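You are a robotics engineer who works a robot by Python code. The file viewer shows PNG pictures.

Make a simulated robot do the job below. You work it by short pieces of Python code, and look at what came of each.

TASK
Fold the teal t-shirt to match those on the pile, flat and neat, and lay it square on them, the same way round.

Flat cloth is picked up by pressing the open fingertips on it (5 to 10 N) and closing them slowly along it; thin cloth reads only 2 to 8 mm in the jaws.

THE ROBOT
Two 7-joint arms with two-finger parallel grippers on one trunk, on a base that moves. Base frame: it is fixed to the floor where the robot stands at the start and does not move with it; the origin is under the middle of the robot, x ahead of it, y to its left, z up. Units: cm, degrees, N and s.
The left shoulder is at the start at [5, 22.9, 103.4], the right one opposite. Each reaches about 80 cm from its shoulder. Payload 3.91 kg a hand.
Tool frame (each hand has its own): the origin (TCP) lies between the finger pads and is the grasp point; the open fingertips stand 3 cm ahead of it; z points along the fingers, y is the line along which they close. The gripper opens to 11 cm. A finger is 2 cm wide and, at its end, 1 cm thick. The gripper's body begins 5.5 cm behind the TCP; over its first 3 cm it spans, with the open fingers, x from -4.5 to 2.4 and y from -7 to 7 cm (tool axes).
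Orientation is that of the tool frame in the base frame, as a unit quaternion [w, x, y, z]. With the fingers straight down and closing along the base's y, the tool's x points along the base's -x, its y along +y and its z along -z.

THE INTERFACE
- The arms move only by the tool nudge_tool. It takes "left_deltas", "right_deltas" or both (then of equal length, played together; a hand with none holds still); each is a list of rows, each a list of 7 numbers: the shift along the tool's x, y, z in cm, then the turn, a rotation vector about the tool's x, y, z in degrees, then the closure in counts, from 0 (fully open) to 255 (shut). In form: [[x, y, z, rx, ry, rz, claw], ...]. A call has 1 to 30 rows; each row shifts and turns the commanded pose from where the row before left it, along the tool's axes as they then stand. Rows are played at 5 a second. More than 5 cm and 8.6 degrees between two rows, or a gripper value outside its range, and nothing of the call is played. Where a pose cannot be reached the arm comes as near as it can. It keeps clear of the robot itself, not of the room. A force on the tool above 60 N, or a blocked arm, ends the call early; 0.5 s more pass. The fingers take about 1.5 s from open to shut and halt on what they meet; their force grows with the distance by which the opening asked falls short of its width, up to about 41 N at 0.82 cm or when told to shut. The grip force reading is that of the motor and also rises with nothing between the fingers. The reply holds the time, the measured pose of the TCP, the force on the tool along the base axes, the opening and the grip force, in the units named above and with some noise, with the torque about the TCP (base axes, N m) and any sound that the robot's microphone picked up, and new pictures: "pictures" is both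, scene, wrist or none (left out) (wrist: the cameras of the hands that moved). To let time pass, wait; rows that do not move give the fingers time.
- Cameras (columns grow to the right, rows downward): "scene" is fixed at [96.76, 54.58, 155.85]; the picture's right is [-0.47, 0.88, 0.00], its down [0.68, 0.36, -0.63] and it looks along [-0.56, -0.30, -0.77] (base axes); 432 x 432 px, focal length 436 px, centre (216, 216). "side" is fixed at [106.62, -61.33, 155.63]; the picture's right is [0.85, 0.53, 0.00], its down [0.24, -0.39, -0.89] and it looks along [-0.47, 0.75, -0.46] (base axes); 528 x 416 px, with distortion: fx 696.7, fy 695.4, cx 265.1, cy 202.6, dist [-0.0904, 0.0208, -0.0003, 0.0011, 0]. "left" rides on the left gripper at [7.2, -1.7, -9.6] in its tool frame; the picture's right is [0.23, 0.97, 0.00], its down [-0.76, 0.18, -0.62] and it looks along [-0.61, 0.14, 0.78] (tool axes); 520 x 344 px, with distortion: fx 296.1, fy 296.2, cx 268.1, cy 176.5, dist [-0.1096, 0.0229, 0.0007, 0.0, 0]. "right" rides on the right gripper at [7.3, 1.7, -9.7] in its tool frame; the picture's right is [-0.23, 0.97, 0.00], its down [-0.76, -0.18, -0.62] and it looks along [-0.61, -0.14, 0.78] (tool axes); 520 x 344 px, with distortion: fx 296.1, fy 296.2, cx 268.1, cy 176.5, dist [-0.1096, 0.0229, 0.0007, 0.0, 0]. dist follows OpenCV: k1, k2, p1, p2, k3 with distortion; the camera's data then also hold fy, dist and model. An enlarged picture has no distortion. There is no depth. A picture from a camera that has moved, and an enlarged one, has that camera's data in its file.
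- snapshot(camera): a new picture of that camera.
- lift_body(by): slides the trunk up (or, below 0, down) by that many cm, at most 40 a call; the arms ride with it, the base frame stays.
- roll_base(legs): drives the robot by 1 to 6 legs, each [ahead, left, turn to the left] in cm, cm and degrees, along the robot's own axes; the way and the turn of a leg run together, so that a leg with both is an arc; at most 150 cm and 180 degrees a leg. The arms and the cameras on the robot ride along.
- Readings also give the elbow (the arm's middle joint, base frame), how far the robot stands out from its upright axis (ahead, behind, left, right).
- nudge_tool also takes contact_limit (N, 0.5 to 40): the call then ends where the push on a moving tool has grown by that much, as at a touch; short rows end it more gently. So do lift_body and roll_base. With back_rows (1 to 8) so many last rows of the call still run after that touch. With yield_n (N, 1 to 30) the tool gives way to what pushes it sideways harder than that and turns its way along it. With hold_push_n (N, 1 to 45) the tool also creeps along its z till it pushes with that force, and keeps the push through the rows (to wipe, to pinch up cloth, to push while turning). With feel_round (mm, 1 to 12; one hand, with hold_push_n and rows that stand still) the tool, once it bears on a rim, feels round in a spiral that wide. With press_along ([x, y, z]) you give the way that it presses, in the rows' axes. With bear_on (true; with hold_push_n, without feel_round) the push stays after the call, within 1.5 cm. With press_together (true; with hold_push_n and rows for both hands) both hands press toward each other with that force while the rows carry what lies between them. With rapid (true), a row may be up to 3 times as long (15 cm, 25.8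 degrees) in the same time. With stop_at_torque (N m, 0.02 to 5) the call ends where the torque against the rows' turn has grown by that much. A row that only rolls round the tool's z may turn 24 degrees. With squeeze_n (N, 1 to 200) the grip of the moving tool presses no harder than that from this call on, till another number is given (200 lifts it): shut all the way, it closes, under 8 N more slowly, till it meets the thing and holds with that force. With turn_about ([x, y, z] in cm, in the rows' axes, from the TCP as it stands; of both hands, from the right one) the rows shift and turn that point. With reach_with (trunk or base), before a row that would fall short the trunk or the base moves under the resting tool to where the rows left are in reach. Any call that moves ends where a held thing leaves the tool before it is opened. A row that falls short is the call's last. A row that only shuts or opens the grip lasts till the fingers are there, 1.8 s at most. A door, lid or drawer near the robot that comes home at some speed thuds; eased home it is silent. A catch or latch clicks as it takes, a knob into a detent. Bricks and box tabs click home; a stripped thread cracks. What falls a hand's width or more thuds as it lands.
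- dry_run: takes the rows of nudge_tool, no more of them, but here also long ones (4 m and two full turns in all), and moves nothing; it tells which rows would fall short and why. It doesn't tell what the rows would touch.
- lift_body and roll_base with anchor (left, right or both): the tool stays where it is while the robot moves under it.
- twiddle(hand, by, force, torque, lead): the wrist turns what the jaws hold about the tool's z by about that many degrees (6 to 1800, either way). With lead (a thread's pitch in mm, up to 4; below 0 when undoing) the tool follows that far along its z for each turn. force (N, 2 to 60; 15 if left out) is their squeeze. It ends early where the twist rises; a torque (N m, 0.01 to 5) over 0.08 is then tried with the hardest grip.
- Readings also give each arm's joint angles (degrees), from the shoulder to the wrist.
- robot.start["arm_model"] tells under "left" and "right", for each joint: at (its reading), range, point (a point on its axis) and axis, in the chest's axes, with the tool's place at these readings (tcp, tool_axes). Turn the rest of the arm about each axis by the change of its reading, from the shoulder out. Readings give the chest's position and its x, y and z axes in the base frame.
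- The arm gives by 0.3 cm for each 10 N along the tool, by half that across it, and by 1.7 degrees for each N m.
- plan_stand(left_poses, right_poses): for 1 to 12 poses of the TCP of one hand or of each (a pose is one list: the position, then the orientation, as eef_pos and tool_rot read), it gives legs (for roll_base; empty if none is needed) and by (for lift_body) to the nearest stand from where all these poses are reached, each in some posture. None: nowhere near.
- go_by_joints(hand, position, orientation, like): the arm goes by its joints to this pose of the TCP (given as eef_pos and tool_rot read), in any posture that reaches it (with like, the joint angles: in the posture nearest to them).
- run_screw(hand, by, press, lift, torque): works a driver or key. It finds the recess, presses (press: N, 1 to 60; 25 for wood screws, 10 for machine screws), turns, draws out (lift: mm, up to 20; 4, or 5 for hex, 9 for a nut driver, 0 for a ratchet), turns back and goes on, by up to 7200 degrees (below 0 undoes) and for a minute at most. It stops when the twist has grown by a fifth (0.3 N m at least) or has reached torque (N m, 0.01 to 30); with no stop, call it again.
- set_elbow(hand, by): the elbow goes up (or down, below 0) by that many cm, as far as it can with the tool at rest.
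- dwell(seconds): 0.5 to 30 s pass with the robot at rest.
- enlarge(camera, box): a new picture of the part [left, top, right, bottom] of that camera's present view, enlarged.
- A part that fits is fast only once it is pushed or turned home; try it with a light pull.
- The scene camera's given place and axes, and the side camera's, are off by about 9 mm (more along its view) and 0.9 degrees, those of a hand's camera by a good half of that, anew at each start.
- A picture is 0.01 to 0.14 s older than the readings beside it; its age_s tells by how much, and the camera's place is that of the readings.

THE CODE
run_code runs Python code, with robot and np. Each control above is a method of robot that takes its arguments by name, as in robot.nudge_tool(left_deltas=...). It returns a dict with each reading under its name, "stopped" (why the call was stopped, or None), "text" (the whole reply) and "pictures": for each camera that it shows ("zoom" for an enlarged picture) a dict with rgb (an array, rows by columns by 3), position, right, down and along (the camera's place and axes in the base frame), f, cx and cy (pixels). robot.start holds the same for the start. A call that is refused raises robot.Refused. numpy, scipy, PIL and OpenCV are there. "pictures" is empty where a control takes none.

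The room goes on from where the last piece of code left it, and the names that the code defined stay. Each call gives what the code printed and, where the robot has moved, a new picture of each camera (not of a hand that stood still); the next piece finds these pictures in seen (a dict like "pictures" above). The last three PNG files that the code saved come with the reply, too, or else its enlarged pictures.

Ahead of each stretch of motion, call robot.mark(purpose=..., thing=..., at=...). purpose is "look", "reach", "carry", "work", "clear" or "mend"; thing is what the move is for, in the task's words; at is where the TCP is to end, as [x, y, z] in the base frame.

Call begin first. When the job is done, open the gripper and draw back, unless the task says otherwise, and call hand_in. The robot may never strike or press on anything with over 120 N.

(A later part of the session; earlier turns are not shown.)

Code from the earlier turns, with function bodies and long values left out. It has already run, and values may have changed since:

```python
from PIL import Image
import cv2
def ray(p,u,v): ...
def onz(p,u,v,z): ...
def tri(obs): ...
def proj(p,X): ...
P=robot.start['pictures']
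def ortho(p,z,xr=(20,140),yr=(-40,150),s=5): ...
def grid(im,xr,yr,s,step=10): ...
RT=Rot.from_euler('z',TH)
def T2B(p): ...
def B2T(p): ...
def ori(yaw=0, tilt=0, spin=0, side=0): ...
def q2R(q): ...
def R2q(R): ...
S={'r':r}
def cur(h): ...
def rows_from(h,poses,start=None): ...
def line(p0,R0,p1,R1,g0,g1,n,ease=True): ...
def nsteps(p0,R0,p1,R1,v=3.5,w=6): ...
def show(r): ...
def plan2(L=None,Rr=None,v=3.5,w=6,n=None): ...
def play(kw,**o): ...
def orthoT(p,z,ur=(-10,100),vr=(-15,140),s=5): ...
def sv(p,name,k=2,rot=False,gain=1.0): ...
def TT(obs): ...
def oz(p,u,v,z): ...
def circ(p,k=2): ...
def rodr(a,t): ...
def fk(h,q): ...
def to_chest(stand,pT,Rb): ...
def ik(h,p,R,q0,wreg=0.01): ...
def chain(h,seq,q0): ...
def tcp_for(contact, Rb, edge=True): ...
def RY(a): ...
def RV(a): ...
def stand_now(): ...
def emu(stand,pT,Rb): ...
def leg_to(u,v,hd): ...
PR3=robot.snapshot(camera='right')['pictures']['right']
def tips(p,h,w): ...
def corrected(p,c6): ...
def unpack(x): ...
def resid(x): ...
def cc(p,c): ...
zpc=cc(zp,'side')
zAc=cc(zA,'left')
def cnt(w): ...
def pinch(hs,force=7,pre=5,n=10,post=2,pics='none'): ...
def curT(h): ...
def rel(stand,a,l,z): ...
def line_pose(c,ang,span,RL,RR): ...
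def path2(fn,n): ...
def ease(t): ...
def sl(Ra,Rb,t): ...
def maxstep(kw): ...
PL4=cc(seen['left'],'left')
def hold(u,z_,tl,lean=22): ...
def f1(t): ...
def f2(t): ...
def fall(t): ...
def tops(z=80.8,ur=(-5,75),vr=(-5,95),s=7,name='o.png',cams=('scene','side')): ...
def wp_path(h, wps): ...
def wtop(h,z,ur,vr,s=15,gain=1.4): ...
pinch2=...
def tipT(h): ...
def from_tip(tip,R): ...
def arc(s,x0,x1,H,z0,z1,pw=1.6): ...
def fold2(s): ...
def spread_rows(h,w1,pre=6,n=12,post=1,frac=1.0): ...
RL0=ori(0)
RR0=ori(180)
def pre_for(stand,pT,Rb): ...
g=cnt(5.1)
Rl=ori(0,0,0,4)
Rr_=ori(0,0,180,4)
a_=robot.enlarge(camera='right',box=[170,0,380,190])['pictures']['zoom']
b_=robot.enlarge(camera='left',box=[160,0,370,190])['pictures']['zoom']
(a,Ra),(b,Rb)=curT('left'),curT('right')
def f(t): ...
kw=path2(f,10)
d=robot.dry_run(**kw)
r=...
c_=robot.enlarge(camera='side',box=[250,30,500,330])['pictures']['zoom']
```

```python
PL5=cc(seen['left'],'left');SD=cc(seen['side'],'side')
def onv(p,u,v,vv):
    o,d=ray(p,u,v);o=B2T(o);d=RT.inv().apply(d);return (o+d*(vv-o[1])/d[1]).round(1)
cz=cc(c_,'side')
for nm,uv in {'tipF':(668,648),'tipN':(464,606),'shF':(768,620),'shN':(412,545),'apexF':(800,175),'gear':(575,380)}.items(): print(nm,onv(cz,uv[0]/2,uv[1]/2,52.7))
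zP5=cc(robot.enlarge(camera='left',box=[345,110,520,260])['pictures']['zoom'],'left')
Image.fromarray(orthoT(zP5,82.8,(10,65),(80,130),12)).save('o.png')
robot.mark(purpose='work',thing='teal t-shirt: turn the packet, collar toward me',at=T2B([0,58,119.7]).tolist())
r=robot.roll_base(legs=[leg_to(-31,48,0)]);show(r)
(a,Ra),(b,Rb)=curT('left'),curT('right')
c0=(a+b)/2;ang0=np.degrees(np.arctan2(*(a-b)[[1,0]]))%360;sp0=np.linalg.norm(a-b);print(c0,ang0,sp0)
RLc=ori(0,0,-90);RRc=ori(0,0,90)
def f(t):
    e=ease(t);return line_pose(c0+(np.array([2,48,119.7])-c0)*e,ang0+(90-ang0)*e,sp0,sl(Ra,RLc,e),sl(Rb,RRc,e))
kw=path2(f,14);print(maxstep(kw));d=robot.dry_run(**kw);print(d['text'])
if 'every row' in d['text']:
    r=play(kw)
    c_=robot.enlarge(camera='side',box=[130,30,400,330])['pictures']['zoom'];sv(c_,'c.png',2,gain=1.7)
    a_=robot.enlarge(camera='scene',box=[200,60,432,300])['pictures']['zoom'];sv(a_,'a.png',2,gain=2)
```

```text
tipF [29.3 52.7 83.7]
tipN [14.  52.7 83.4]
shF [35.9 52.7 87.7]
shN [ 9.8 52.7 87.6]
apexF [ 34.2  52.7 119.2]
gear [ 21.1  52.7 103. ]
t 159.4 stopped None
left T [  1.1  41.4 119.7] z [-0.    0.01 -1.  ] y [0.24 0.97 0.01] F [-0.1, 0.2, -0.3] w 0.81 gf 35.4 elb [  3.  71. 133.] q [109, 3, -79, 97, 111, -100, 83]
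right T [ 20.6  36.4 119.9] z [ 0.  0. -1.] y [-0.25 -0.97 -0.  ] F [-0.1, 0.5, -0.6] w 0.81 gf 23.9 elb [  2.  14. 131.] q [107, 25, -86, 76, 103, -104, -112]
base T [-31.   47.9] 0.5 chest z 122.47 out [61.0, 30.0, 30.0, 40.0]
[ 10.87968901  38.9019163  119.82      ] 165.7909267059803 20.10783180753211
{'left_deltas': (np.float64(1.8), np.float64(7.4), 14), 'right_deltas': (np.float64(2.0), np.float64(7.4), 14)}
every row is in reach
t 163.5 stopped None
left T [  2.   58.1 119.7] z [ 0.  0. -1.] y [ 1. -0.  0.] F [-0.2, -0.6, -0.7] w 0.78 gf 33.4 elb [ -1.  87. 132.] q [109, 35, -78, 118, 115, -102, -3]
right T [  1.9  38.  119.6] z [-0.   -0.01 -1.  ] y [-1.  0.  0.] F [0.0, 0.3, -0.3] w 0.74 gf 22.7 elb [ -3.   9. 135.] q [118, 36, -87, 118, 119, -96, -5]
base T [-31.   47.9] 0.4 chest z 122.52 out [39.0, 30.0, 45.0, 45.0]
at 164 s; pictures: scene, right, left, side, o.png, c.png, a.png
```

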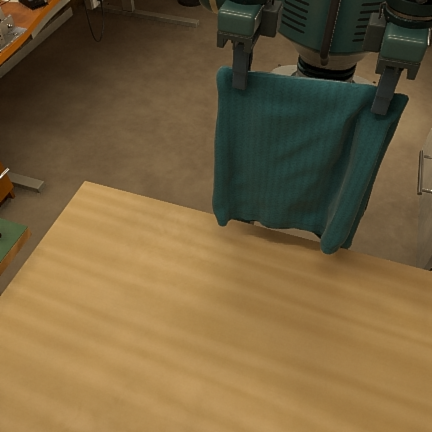

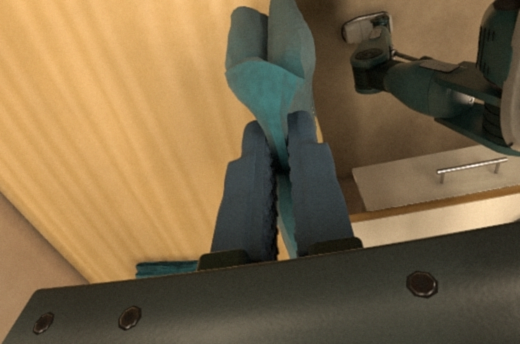

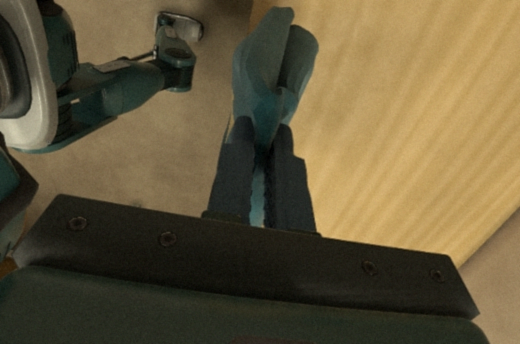

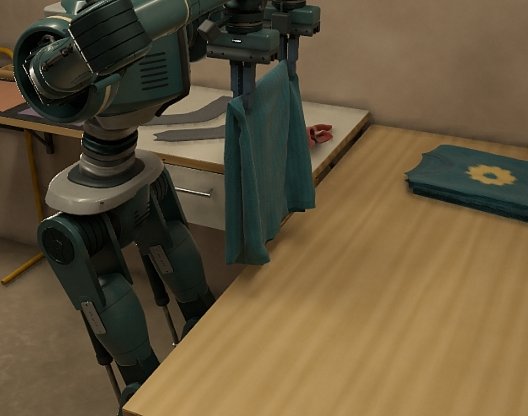

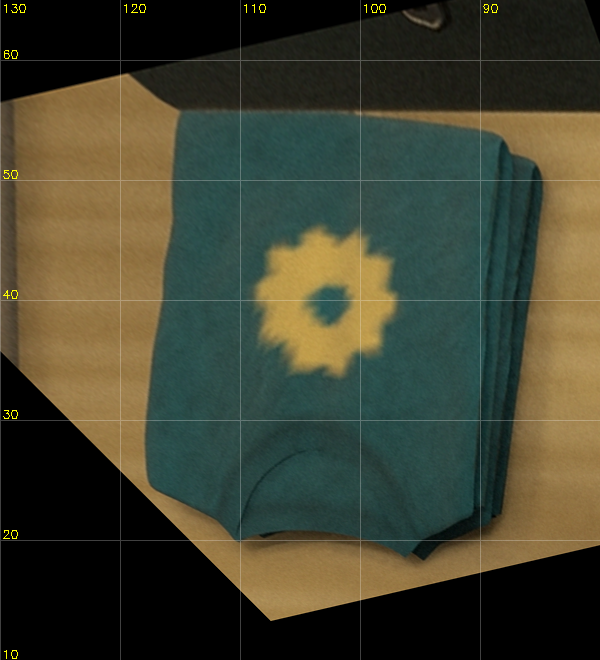

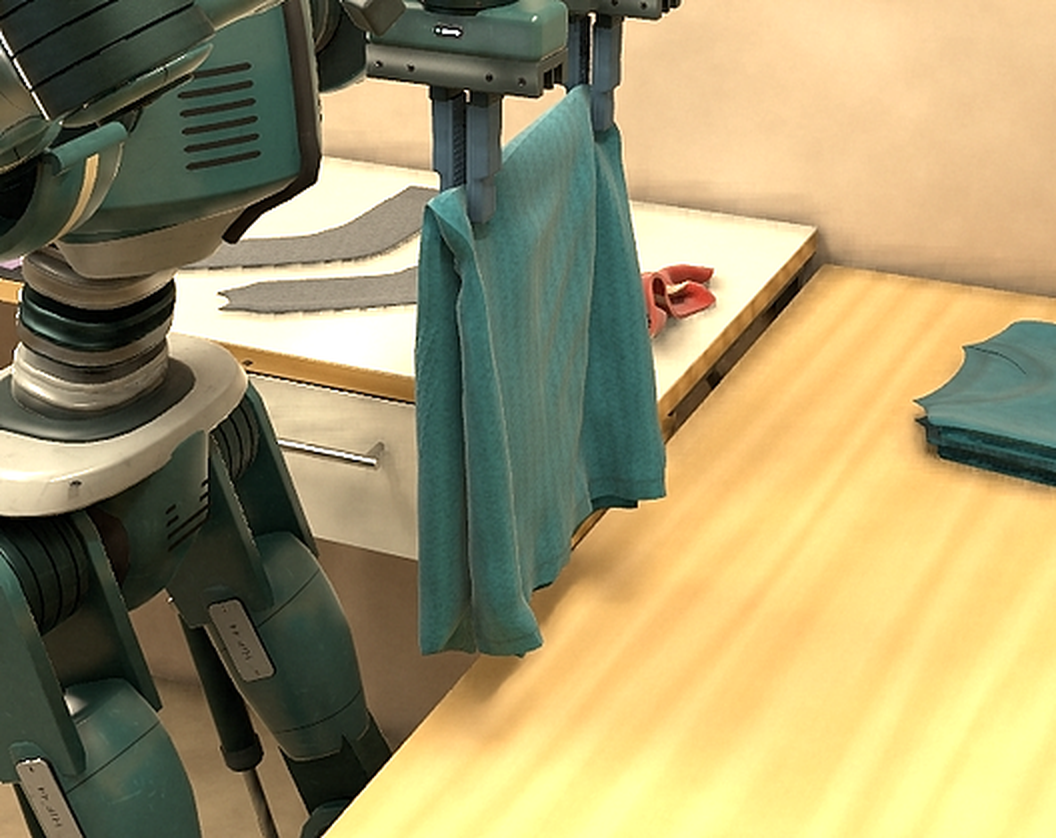

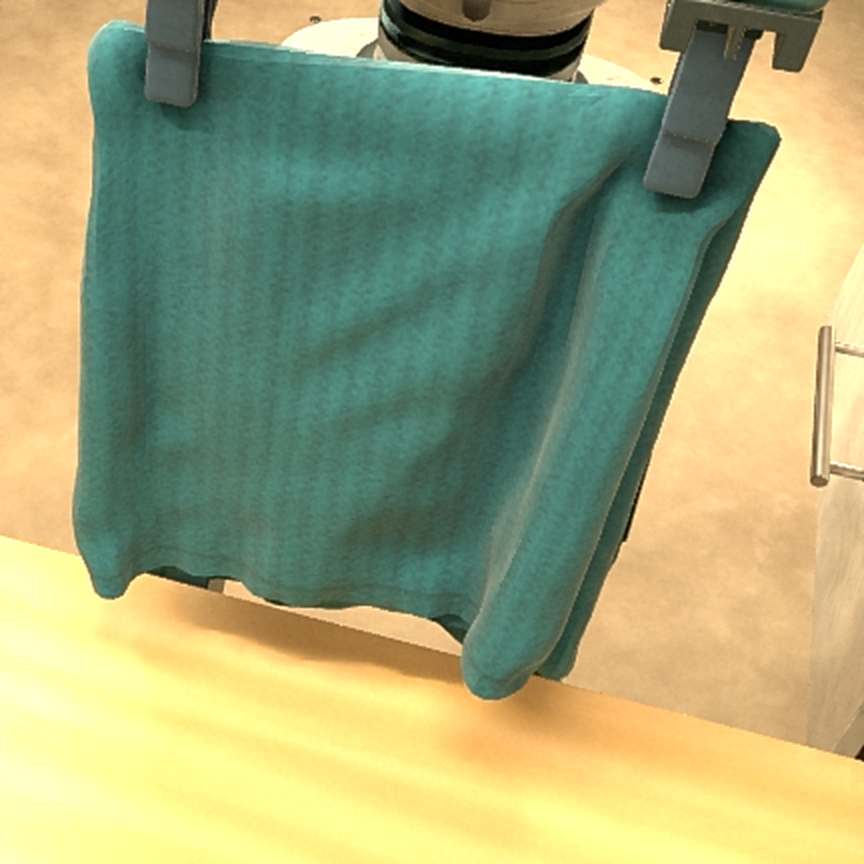

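```python
from scipy.interpolate import PchipInterpolator as PC
KU=np.array([2,-6,-9,-9,-5,2,12,23.5]);KZ=np.array([116.7,116.3,112,98,90,86.3,84.2,82.3]);KT=np.array([0,-6,-10,-12,-20,-28,-28,-18.])
KS=np.concatenate([[0],np.cumsum(np.hypot(np.diff(KU),np.diff(KZ)))]);print(KS[-1]);KS/=KS[-1]
fu,fz,ft=PC(KS,KU),PC(KS,KZ),PC(KS,KT)
def f(t):
    e=0.7*t+0.3*(0.5-0.5*np.cos(np.pi*t));Rl=RV(float(ft(e)))*RLc;Rr_=RV(float(ft(e)))*RRc
    return (from_tip([fu(e),48+10.1,fz(e)],Rl),Rl),(from_tip([fu(e),48-10.1,fz(e)],Rr_),Rr_)
kw=path2(f,30);print(maxstep(kw));d=robot.dry_run(**kw);print(d['text'])
```

```text
65.98907899778173
{'left_deltas': (np.float64(2.9), np.float64(3.3), 30), 'right_deltas': (np.float64(2.9), np.float64(3.3), 30)}
every row is in reach
at 164 s; pictures: scene, side
```

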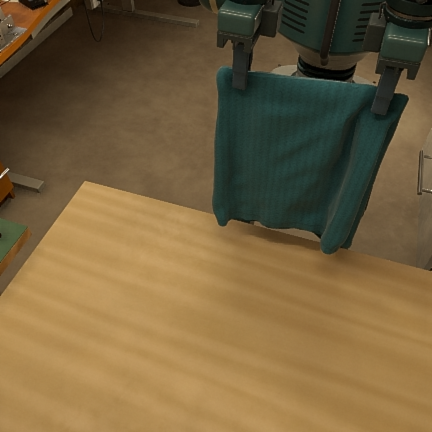

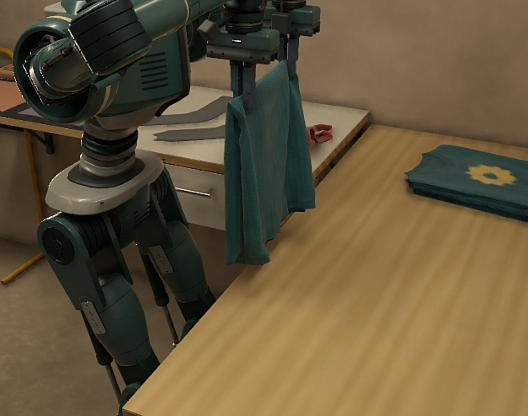

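```python
robot.mark(purpose='work',thing='teal t-shirt: lay the packet print up, collar over the table edge',at=T2B(f(1)[0][0]).tolist())
r=play(kw)
c_=robot.enlarge(camera='side',box=[190,200,410,380])['pictures']['zoom'];sv(c_,'c.png',2,gain=1.7)
tops(z=81.7,ur=(-14,40),vr=(20,80),s=11)
```

```text
t 171.4 stopped None
left T [24.4 58.  85.2] z [-0.31 -0.   -0.95] y [ 0.95 -0.   -0.31] F [-1.1, -0.2, 0.6] w 0.74 gf 33.0 elb [  3.  66. 113.] q [72, -5, -98, 15, 98, -88, -70]
right T [24.3 38.  85.3] z [-0.31 -0.   -0.95] y [-0.95 -0.    0.31] F [-1.0, 0.0, 2.0] w 0.78 gf 22.4 elb [  4.  28. 113.] q [74, -2, -105, 20, 105, -86, -68]
base T [-31.   47.9] 0.4 chest z 122.52 out [66.0, 30.0, 30.0, 30.0]
at 172 s; pictures: scene, right, left, side, c.png, o.png
```

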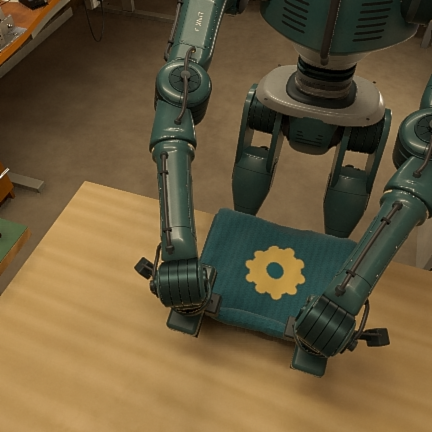

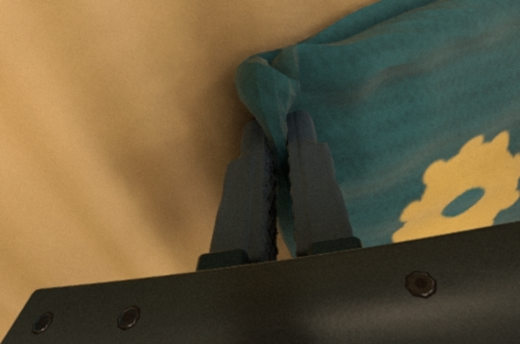

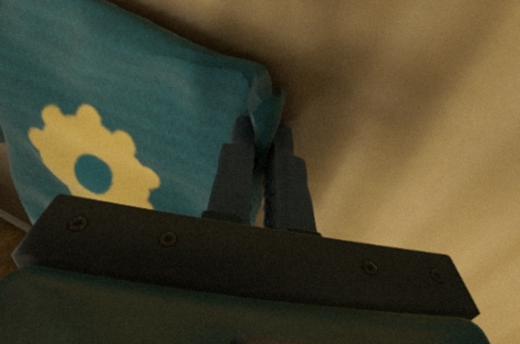

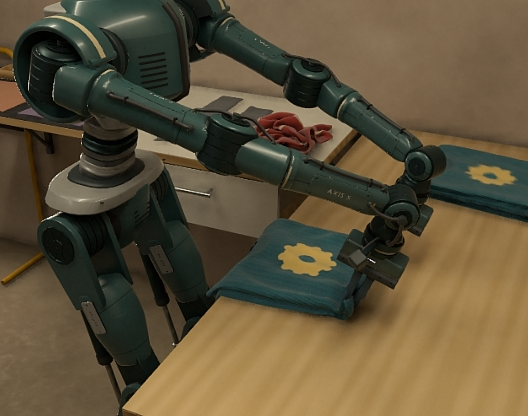

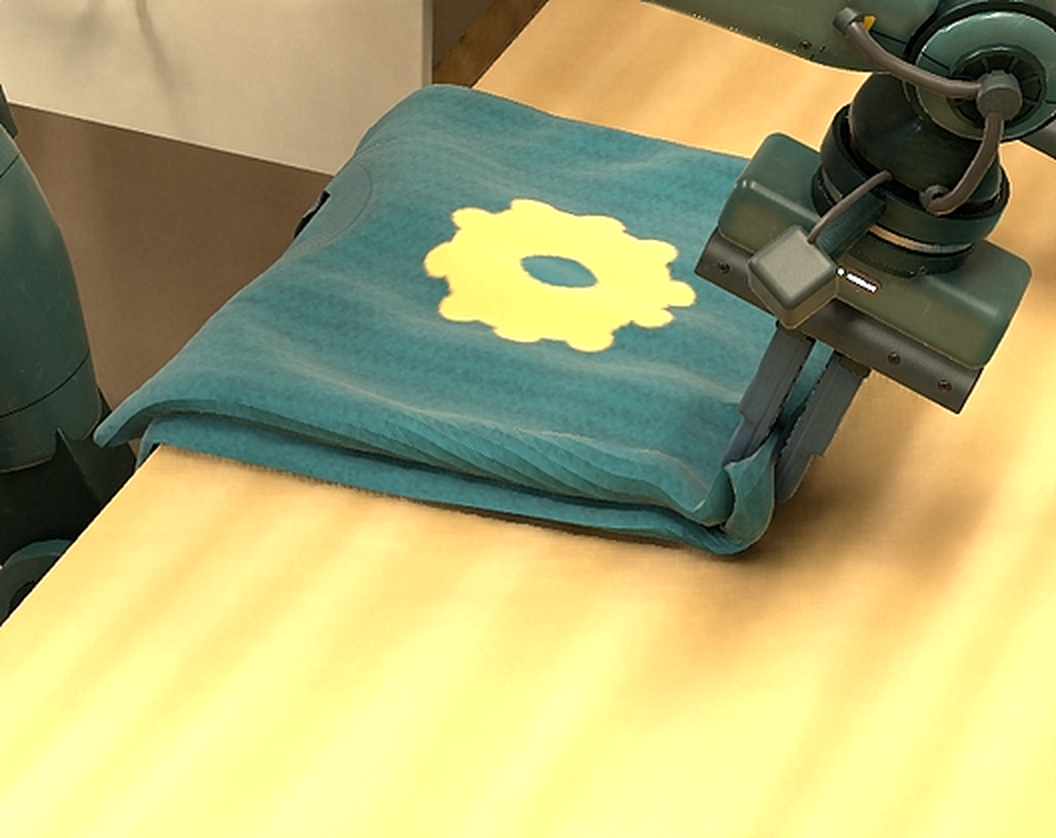

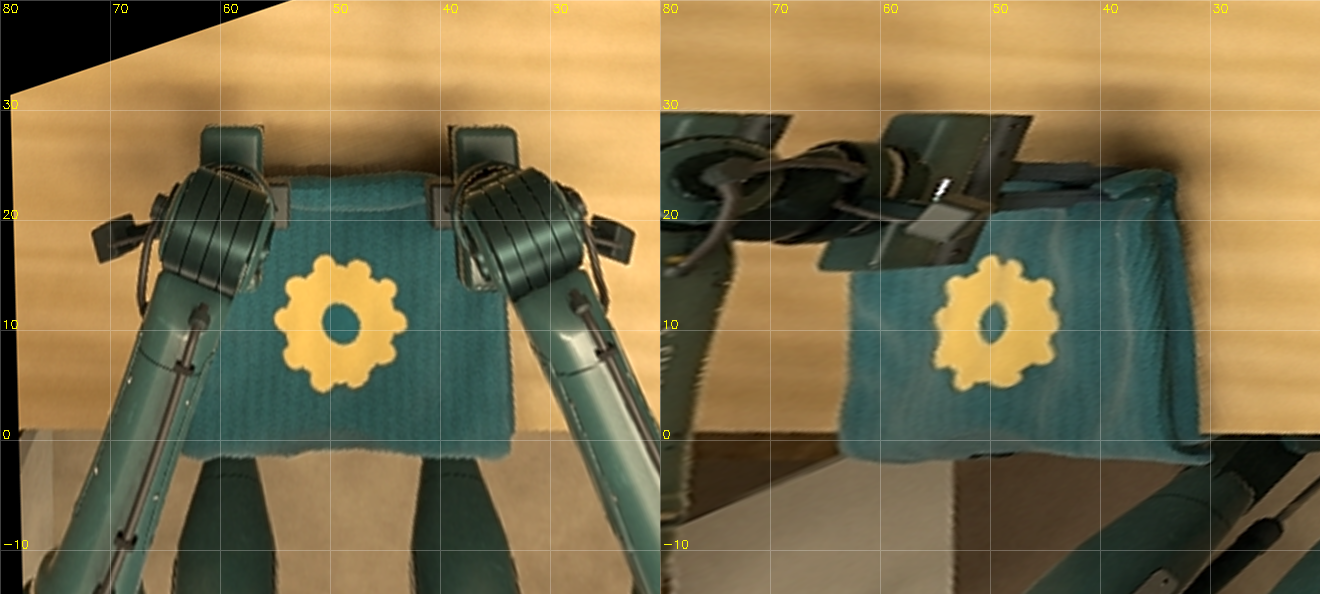

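```python
def onu(p,u,v,uu):
    o,d=ray(p,u,v);o=B2T(o);d=RT.inv().apply(d);return (o+d*(uu-o[0])/d[0]).round(1)
az=cc(a_,'scene')
for uu in (2,4,6,8): print(uu,[onu(az,u/2,v/2,uu).tolist() for u,v in [(108,598),(330,605),(495,698)]])
SDs=cc(P['side'],'side')
print('hem corner',TT([(az,54,299),(SDs,130+525/2*300/419.0,30+655/2*300/419.0)]), TT([(az,495/2,349),(SDs,130+662/2*300/419.0,30+497/2*300/419.0)]))
zt=cc(robot.enlarge(camera='side',box=[110,385,170,416])['pictures']['zoom'],'side');sv(zt,'a.png',2,gain=1.5)
L0=cc(P['left'],'left');R0=cc(P['right'],'right')
print('L0 corner top/bottom',onu(L0,36.5,141,-0.5),onu(L0,45,134,-0.5),'R0',onu(R0,226,138,-0.5),onu(R0,229,128,-0.5))
zt2=robot.enlarge(camera='side',box=[200,275,250,315])['pictures']['zoom'];sv(zt2,'b.png',1.6,gain=1.8)
print('edge',oz(cc(PR3,'right'),60,56,80.2),oz(cc(PR3,'right'),200,11,80.2))
```

```text
2 [[2.0, 35.3, 79.7], [2.0, 48.5, 84.5], [2.0, 58.8, 79.9]]
4 [[4.0, 35.9, 82.4], [4.0, 48.7, 87.0], [4.0, 58.6, 82.6]]
6 [[6.0, 36.6, 85.1], [6.0, 48.9, 89.5], [6.0, 58.4, 85.3]]
8 [[8.0, 37.2, 87.8], [8.0, 49.1, 92.1], [8.0, 58.2, 88.0]]
hem corner (array([14.4, 38. , 90.8]), [3.39, 3.39]) (array([17.5, 57.1, 94.4]), [3.84, 3.84])
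L0 corner top/bottom [-0.5  0.1 79.7] [-0.5  0.2 77.3] R0 [-0.5 -0.5 79.5] [-0.5 -0.4 76.9]
edge [-1.  16.1 80.2] [-0.9 27.4 80.2]
at 172 s; pictures: a.png, b.png
```

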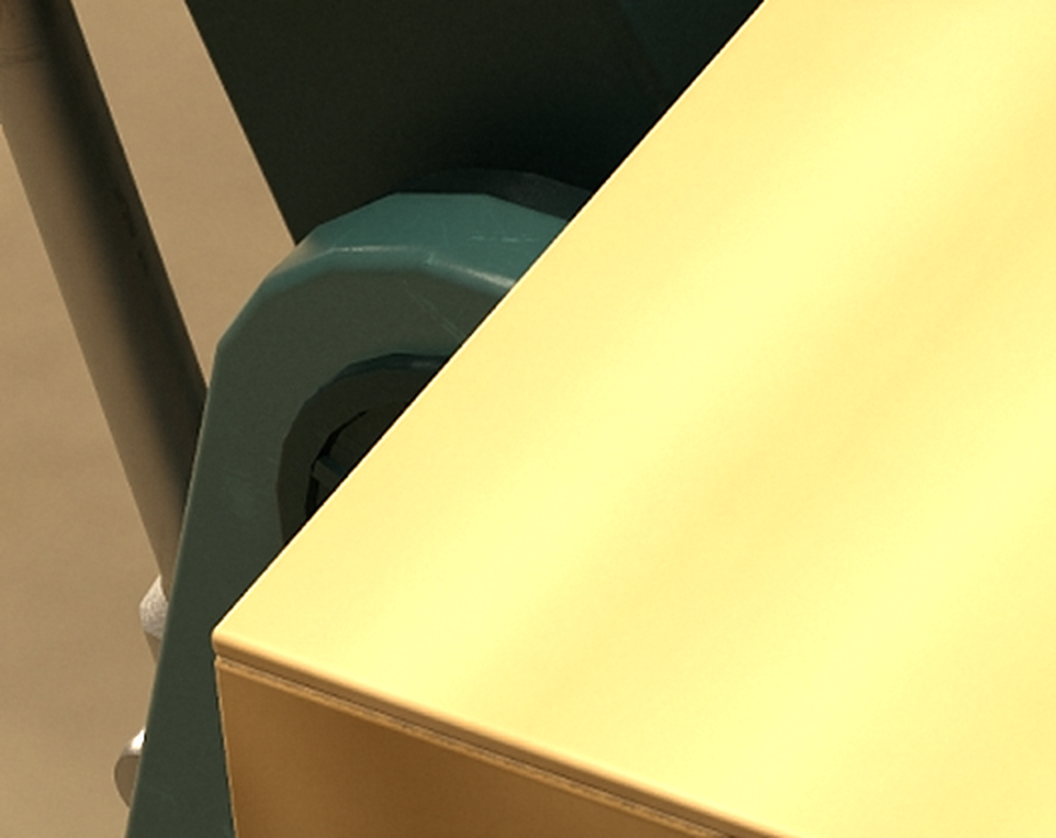

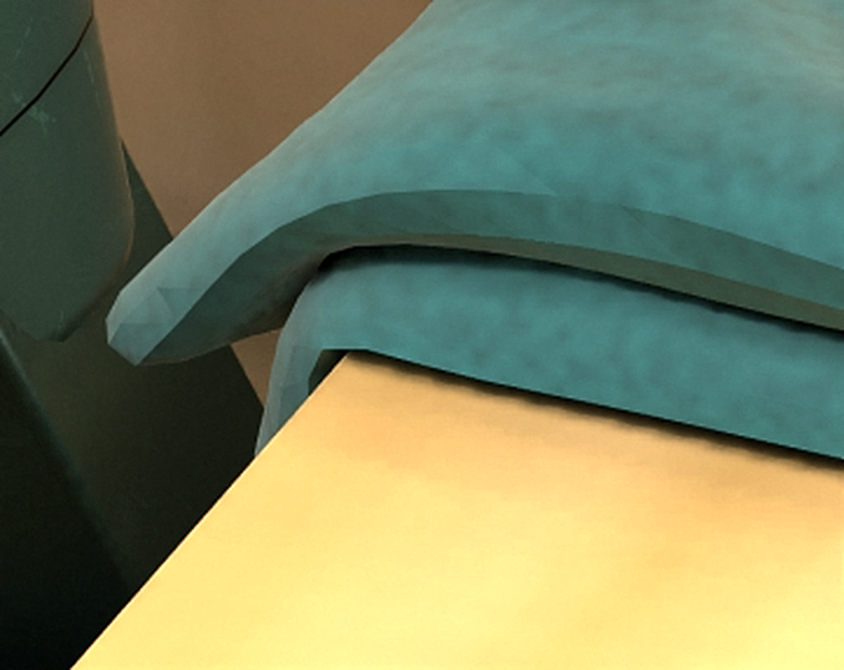

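```python
SCs=cc(P['scene'],'scene')
print('handle',TT([(SCs,420,193),(SDs,211,193)]),TT([(SCs,420,151),(SDs,157,185)]))
def find_gear(p,guess,z=82.8):
    s=20;im=cv2.remap(np.ascontiguousarray(p['rgb']),*[proj(p,T2B(np.stack([g.ravel() for g in np.meshgrid(np.arange(guess[0]-9,guess[0]+9,1/s),np.arange(guess[1]-9,guess[1]+9,1/s),[z],indexing='ij')],1))).astype(np.float32)[:,k].reshape(18*s,18*s) for k in (0,1)],cv2.INTER_LINEAR).astype(float)
    m=(im[...,0]>im[...,2]*1.35+8).astype(np.uint8);n_,lab,st_,cen=cv2.connectedComponentsWithStats(m);k=1+np.argmax(st_[1:,4])
    c=np.array([guess[0]-9+cen[k][1]/s,guess[1]-9+cen[k][0]/s,z]);return c,proj(p,T2B(c))[0]
obs=[]
for nm,p in {'L1':zAc,'L4':PL4,'L5':zP5,'side':zpc}.items():
    c,uv=find_gear(p,(39.7,103.3));print(nm,c.round(1));obs.append((p,*uv))
print('gear',TT(obs))
PA=-5.5;av=np.array([np.cos(np.radians(PA)),np.sin(np.radians(PA)),0]);bv=np.array([-av[1],av[0],0]);G0=np.array([39.7,103.3,0])
def pp_(s,l,z_): return G0+s*av+l*bv+[0,0,z_]
def flat(h,pitch,yaw,base=0):
    # closing axis up/down; fingers pitched down by pitch, yawed by yaw in the cloth's plane; all turned by base
    R=RV(90)*(RLc if h=='left' else RRc)
    return RY(base)*RV(-pitch)*RY(yaw)*R
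def ok(h,st,tip,R,q0):
    p,Rr=to_chest(st,from_tip(tip,R),R);q,e,er=ik(h,p,Rr,q0);return e<0.25 and er<0.6 and q[3]>14,q
qL=np.array([80,20,-80,40,60,-20,0.]);qR=np.array([80,0,-80,40,60,-20,0.])
for hd in (14,18,22,26):
    u0=-(13.9*np.sin(np.radians(43-hd))+19.9*np.sin(np.radians(hd)))/np.sin(np.radians(43))-0.1
    st=(u0,56,hd,114);res=[]
    for h,l,yw,q0 in (('left',9.8,25,qL),('right',-10.6,45,qR)):
        best=None
        for s in np.arange(4,17,1.):
            g,q=ok(h,st,pp_(s,l,111),flat(h,0,yw,PA),q0)
            if g: best=(s,np.round(q).astype(int).tolist())
        g,q=ok(h,st,pp_(-14,l,84.3),flat(h,32,yw,PA),q0)
        print(hd,round(u0,1),h,best,'end',g,np.round(q).astype(int).tolist())
```

```text
handle (array([-25.5,  76.9,  76.7]), [0.27, 0.27]) (array([-41.5,  76.4,  76.2]), [0.13, 0.13])
L1 [ 39.8 104.3  82.8]
L4 [ 40.2 102.9  82.8]
L5 [ 40.  102.9  82.8]
side [ 39.7 104.8  82.8]
gear (array([ 40. , 103.6,  82.8]), [0.69, 0.57, 0.52, 0.48])
14 -17.0 left (np.float64(16.0), [81, 28, -70, 37, -5, -13, -13]) end True [58, 76, -89, 99, -2, -31, -8]
14 -17.0 right (np.float64(15.0), [87, -19, -92, 23, -10, -17, 10]) end True [61, -16, -101, 69, -7, -58, 24]
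18 -17.7 left (np.float64(15.0), [82, 18, -65, 26, -5, -7, -19]) end True [61, 69, -88, 95, 2, -30, -15]
18 -17.7 right (np.float64(16.0), [87, -12, -89, 28, -9, -18, 7]) end True [62, -11, -100, 72, -7, -60, 25]
22 -18.3 left (np.float64(13.0), [82, 12, -62, 21, -1, -5, -26]) end True [64, 62, -89, 90, 6, -30, -20]
22 -18.3 right (np.float64(16.0), [86, -3, -87, 38, -8, -23, 3]) end True [63, -6, -100, 76, -7, -62, 26]
26 -18.9 left (np.float64(10.0), [82, 12, -66, 27, -1, -7, -22]) end True [67, 55, -91, 85, 9, -29, -23]
26 -18.9 right (np.float64(16.0), [85, 5, -86, 46, -7, -27, 1]) end True [63, -1, -99, 79, -7, -65, 27]
at 172 s; pictures: none, as the robot has not moved
```

```python
G0=np.array([40.0,103.5,0])
def flat(h,pitch,yaw,base=0):
    # closing axis up/down; fingers yawed, then pitched down along their own line
    return RY(base+yaw)*RV(90-pitch)*(RLc if h=='left' else RRc)
for hd in (16,19,22):
    u0=-(13.9*np.sin(np.radians(43-hd))+19.9*np.sin(np.radians(hd)))/np.sin(np.radians(43))-0.1
    st=(u0,56,hd,114)
    for h,l,yws,q0 in (('left',9.8,(18,),qL),('right',-10.6,(30,40),qR)):
      for yw in yws:
        best=None
        for s in np.arange(8,17,1.):
            g,q=ok(h,st,pp_(s,l,111),flat(h,0,yw,PA),q0)
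            if g: best=(float(s),np.round(q).astype(int).tolist())
        g,q=ok(h,st,pp_(-14,l,84.3),flat(h,38,yw,PA),q0)
        print(hd,round(u0,1),h,yw,best,'end',g,np.round(q).astype(int).tolist())
for st4 in [(-50,36,10,112),(-52,40,10,106),(-48,36,15,114)]:
    print(st4)
    chain('left',[('pre',st4,from_tip([-8,58,78],flat('left',0,18)),flat('left',0,18)),('grip',st4,from_tip([-1.7,58,80.8],flat('left',0,18)),flat('left',0,18))],[40,20,-40,90,0,20,-20])
    chain('right',[('pre',st4,from_tip([-8,35,78],flat('right',0,30)),flat('right',0,30)),('grip',st4,from_tip([-1.7,38,80.8],flat('right',0,30)),flat('right',0,30))],[40,20,-40,90,0,20,-20])
```

```text
16 -17.4 left 18 (16.0, [88, 19, -95, 16, 34, 7, -30]) end True [74, 73, -100, 91, 43, -18, -40]
16 -17.4 right 30 (12.0, [91, -23, -104, 27, 6, -41, 9]) end False [61, -23, -90, 60, 10, -75, -6]
16 -17.4 right 40 (15.0, [89, -20, -101, 21, -2, -23, 12]) end True [74, -23, -105, 62, 26, -65, -1]
19 -17.9 left 18 (14.0, [88, 17, -93, 19, 34, 6, -31]) end True [78, 67, -103, 87, 46, -18, -42]
19 -17.9 right 30 (15.0, [89, -23, -102, 16, 4, -33, 8]) end True [63, -23, -91, 57, 12, -76, -5]
19 -17.9 right 40 (16.0, [89, -15, -99, 24, -3, -23, 11]) end True [75, -19, -106, 65, 27, -66, 1]
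22 -18.3 left 18 (12.0, [87, 16, -91, 21, 33, 6, -33]) end True [81, 61, -107, 84, 48, -17, -43]
22 -18.3 right 30 (16.0, [90, -17, -107, 20, 7, -34, 10]) end True [75, -21, -106, 60, 29, -74, 7]
22 -18.3 right 40 (16.0, [89, -7, -96, 33, -4, -28, 9]) end True [77, -15, -106, 68, 28, -67, 3]
(-50, 36, 10, 112)
l pre        err 0.0 0.0 q [-6, 22, -47, 105, -83, -57, 6] elbow [-52.  69.  83.] rel [ 42.  14. -34.]
l grip       err 0.0 0.0 q [3, 18, -44, 102, -74, -54, -1] elbow [-47.  68.  82.] rel [ 48.  13. -31.]
r pre        err 0.0 0.0 q [-28, 4, -16, 111, -32, 8, -63] elbow [-53.  11.  84.] rel [ 38.  -9. -34.]
r grip       err 0.0 0.0 q [-14, 5, -21, 107, -29, -3, -61] elbow [-46.  11.  82.] rel [ 45.  -7. -31.]
(-52, 40, 10, 106)
l pre        err 0.0 0.0 q [-6, 12, -43, 111, -78, -54, -11] elbow [-53.  68.  75.] rel [ 43.  10. -28.]
l grip       err 0.0 0.0 q [5, 8, -41, 106, -69, -53, -18] elbow [-47.  67.  75.] rel [ 50.   9. -25.]
r pre        err 0.0 0.0 q [-25, 17, -16, 123, -33, -4, -49] elbow [-52.   8.  78.] rel [ 40. -14. -28.]
r grip       err 0.0 0.0 q [-8, 20, -23, 118, -27, -15, -50] elbow [-44.   8.  77.] rel [ 46. -12. -25.]
(-48, 36, 15, 114)
l pre        err 0.0 0.0 q [-3, 22, -53, 101, -85, -57, 11] elbow [-52.  69.  85.] rel [ 41.  11. -36.]
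l grip       err 0.0 0.0 q [5, 18, -51, 97, -77, -53, 4] elbow [-47.  68.  84.] rel [ 47.   9. -33.]
r pre        err 0.0 0.0 q [-35, -1, -10, 110, -27, 15, -70] elbow [-53.  12.  87.] rel [ 35. -12. -36.]
r grip       err 0.0 0.0 q [-22, 1, -14, 108, -26, 4, -69] elbow [-47.  13.  85.] rel [ 42. -11. -33.]
at 172 s; pictures: none, as the robot has not moved
```

```python
tL,tR=tipT('left'),tipT('right');g=cnt(4.5)
def rel_wps(t,Rc,Rend,end):
    return [(from_tip(t+[0.5,0,0.5],RV(-14)*Rc),RV(-14)*Rc,g,5),(from_tip(t+[2.8,0,2.0],RV(-4)*Rc),RV(-4)*Rc,g,3),(from_tip(t+[2.5,0,7],RV(6)*Rc),RV(6)*Rc,g,3),(from_tip(end,Rend),Rend,cnt(9),10)]
kw={'left_deltas':wp_path('left',rel_wps(tL,RLc,flat('left',30,8),[14,66,98])),'right_deltas':wp_path('right',rel_wps(tR,RRc,flat('right',30,16),[15,44,98]))}
print(maxstep(kw));d=robot.dry_run(**kw);print(d['text'])
if 'every row' in d['text']:
    robot.mark(purpose='clear',thing='teal t-shirt, folded end',at=T2B([12,66,99]).tolist())
    r=play(kw)
    c_=robot.enlarge(camera='side',box=[190,200,410,380])['pictures']['zoom'];sv(c_,'c.png',2,gain=1.7)
    tops(z=82,ur=(-14,40),vr=(20,80),s=11)
```

```text
{'left_deltas': (np.float64(1.8), np.float64(5.5), 21), 'right_deltas': (np.float64(1.7), np.float64(5.6), 21)}
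every row is in reach
t 176.2 stopped None
left T [11.4 65.6 99.4] z [ 0.86  0.12 -0.5 ] y [0.49 0.07 0.87] F [-0.5, -0.2, 0.1] w 8.96 gf 0.1 elb [ -2.  91. 121.] q [90, 42, -124, 137, 8, -93, 28]
right T [12.6 43.2 99.4] z [ 0.83  0.24 -0.5 ] y [-0.49 -0.13 -0.86] F [0.7, -0.5, 0.6] w 9.05 gf 0.0 elb [  3.  13. 123.] q [93, 27, -124, 129, 8, -78, 24]
base T [-31.   47.9] 0.4 chest z 122.31 out [49.0, 30.0, 50.0, 42.0]
at 176 s; pictures: scene, right, left, side, c.png, o.png
```

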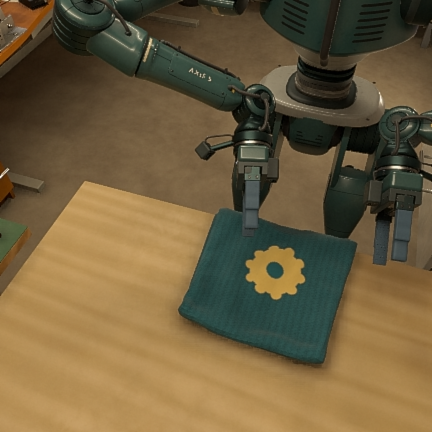

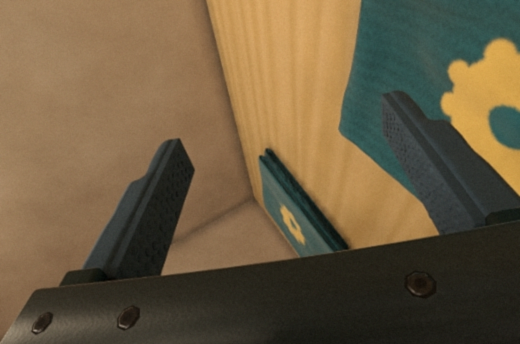

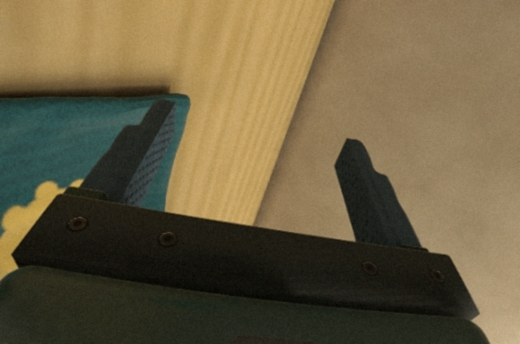

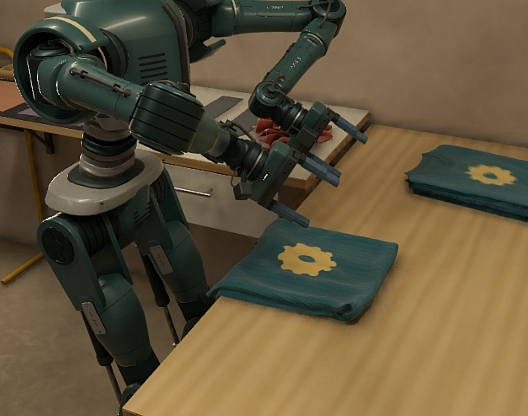

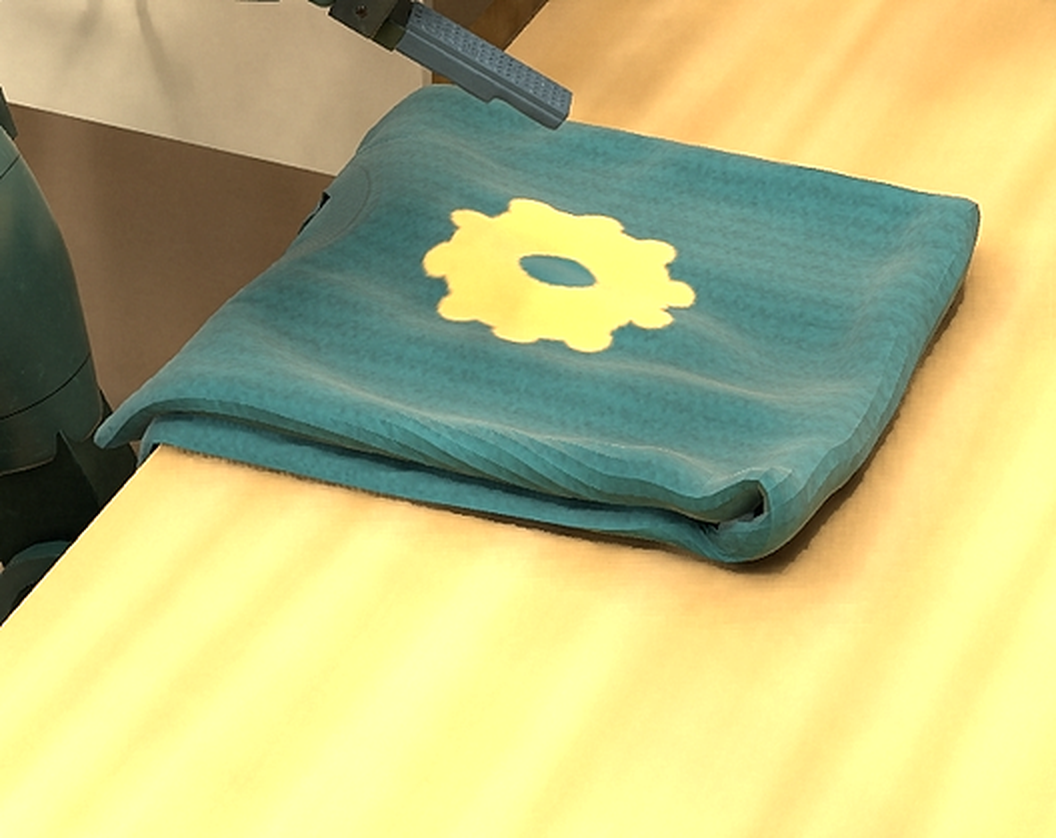

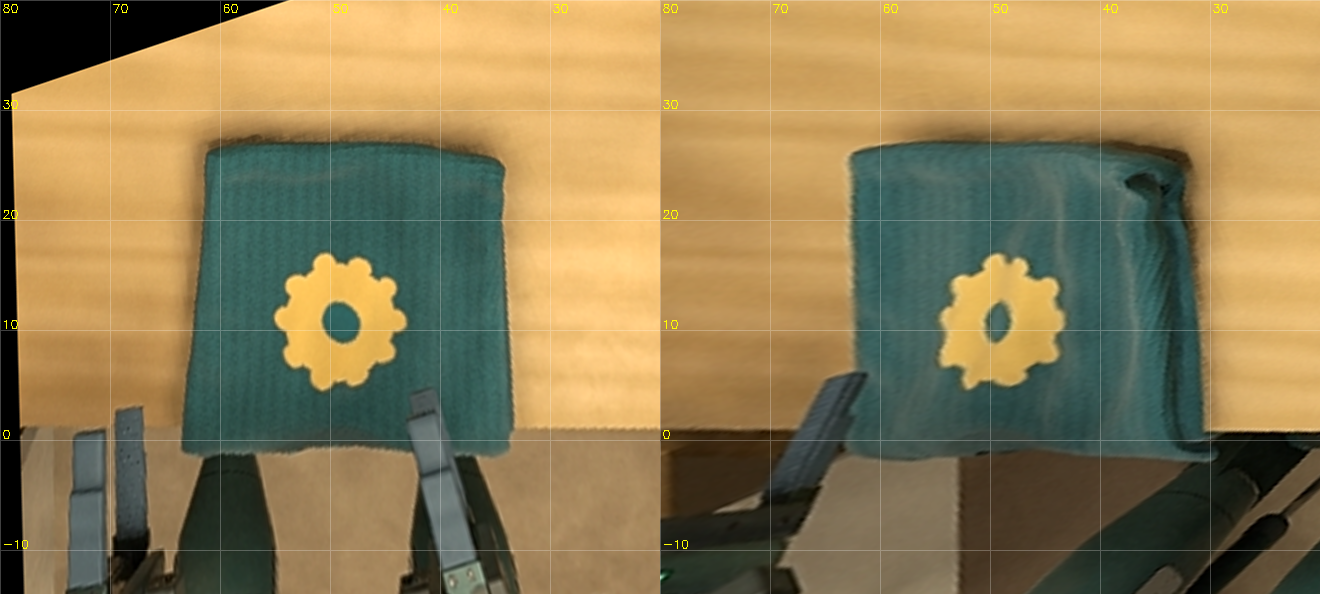

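```python
robot.mark(purpose='reach',thing='teal t-shirt, overhanging shoulders and hem',at=T2B([-5,58.5,79]).tolist())
r=robot.roll_base(legs=[leg_to(-50,34,10)]);show(r)
r=robot.lift_body(by=-8);show(r)
RLf=flat('left',0,18);RRf=flat('right',0,32)
pl=from_tip([-9.5,55.8,79],RLf);pr=from_tip([-9.5,33.3,79],RRf)
(a,Ra),(b,Rb)=curT('left'),curT('right')
kw={'left_deltas':wp_path('left',[([pl[0],(a[1]+pl[1])/2,86],sl(Ra,RLf,.5),cnt(10),4),(pl,RLf,cnt(10),5)]),'right_deltas':wp_path('right',[([pr[0],(b[1]+pr[1])/2,86],sl(Rb,RRf,.5),cnt(10),4),(pr,RRf,cnt(10),5)])}
print(maxstep(kw));d=robot.dry_run(**kw);print(d['text'])
```

```text
t 178.2 stopped None
left T [-11.1  58.5  99.5] z [ 0.83  0.26 -0.5 ] y [0.48 0.15 0.87] F [0.0, 0.1, -0.2] w 8.96 gf 0.1 elb [-29.  81. 121.] q [90, 42, -124, 136, 8, -92, 28]
right T [-6.2 36.6 99.4] z [ 0.78  0.37 -0.5 ] y [-0.45 -0.21 -0.87] F [1.0, -0.2, 0.8] w 9.05 gf 0.1 elb [-11.   5. 123.] q [93, 27, -124, 130, 8, -78, 24]
base T [-49.6  34. ] 10.0 chest z 122.33 out [49.0, 30.0, 50.0, 42.0]
t 179.8 stopped None
left T [-11.1  58.4  91.5] z [ 0.83  0.26 -0.5 ] y [0.48 0.15 0.87] F [-0.1, -0.1, 0.1] w 8.96 gf 0.2 elb [-29.  81. 113.] q [90, 42, -124, 137, 8, -92, 28]
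right T [-6.3 36.6 91.5] z [ 0.78  0.37 -0.5 ] y [-0.45 -0.21 -0.87] F [1.1, -0.3, 0.6] w 9.05 gf 0.1 elb [-11.   5. 115.] q [93, 27, -124, 130, 8, -78, 24]
base T [-49.6  34. ] 10.1 chest z 114.28 out [49.0, 30.0, 50.0, 42.0]
{'left_deltas': (np.float64(1.5), np.float64(3.7), 9), 'right_deltas': (np.float64(2.1), np.float64(3.8), 9)}
every row is in reach
at 180 s; pictures: scene, right, left, side
```

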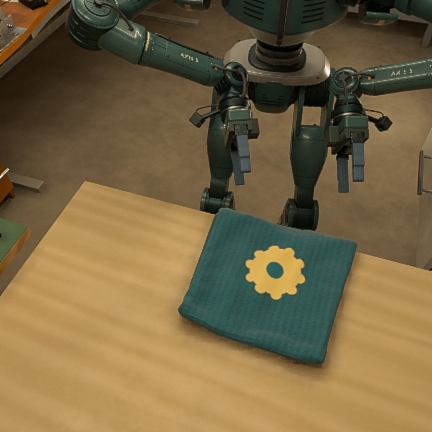

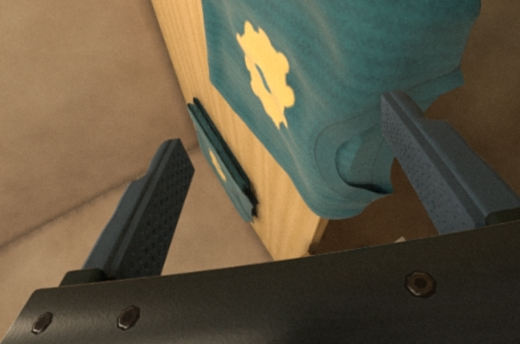

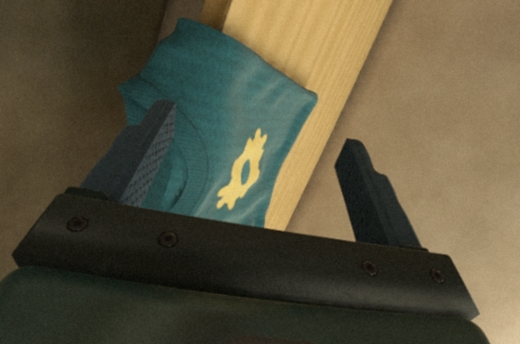

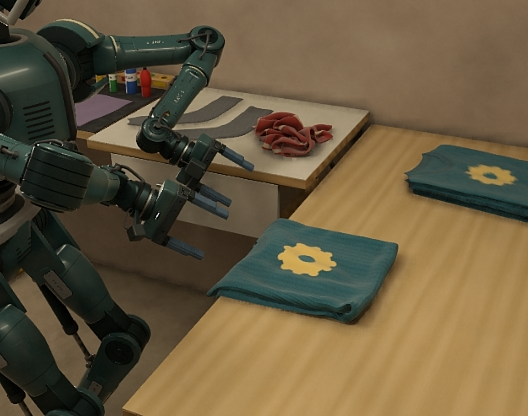

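```python
PLa=cc(seen['left'],'left');PRa=cc(seen['right'],'right')
chain('left',[('pre',stand_now(),pl,RLf)],S['r']['left_joint angles'])
r=play(kw,contact_limit=None) if False else play(kw)
PLb=cc(robot.snapshot(camera='left')['pictures']['left'],'left');PRb=cc(robot.snapshot(camera='right')['pictures']['right'],'right')
def frontT(p,uu,zr=(68,88),vr=(28,70),s=22,gain=2.0):
    zs=np.arange(zr[1],zr[0],-1/s);vs=np.arange(vr[1],vr[0],-1/s);ZZ,VV=np.meshgrid(zs,vs,indexing='ij')
    uv=proj(p,T2B(np.stack([np.full(ZZ.size,uu),VV.ravel(),ZZ.ravel()],1))).astype(np.float32)
    im=cv2.remap(np.clip(p['rgb']*gain,0,255).astype(np.uint8),uv[:,0].reshape(ZZ.shape),uv[:,1].reshape(ZZ.shape),cv2.INTER_CUBIC)
    return grid(np.ascontiguousarray(im),zr,vr,s,step=2)
Image.fromarray(np.vstack([frontT(PLb,-2),frontT(PRb,-2)])).save('o.png')
def up(p,name,rot,gain=2.2):
    Image.fromarray(np.clip(p['rgb']*gain,0,255).astype(np.uint8)).resize((1040,688),Image.LANCZOS).rotate(rot,expand=True).save(name)
up(PLb,'a.png',90);up(PRb,'b.png',-90)
```

```text
l pre        err 0.0 0.0 q [54, 26, -126, 104, -40, -109, 35] elbow [-29.  73.  97.] rel [ 41.  14. -35.]
t 182.0 stopped None
left T [-12.4  54.8  78.9] z [ 0.95  0.31 -0.  ] y [0. 0. 1.] F [-0.5, 0.3, -0.1] w 10.07 gf 0.1 elb [-33.  75.  94.] q [44, 31, -113, 104, -50, -102, 27]
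right T [-12.   31.7  78.9] z [ 0.85  0.53 -0.  ] y [ 0. -0. -1.] F [1.3, -0.7, 0.7] w 10.04 gf 0.0 elb [-20.  -1.  97.] q [50, 36, -124, 109, -66, -82, 33]
base T [-49.6  34. ] 10.1 chest z 114.29 out [44.0, 30.0, 44.0, 47.0]
at 182 s; pictures: scene, right, left, side, o.png, a.png, b.png
```

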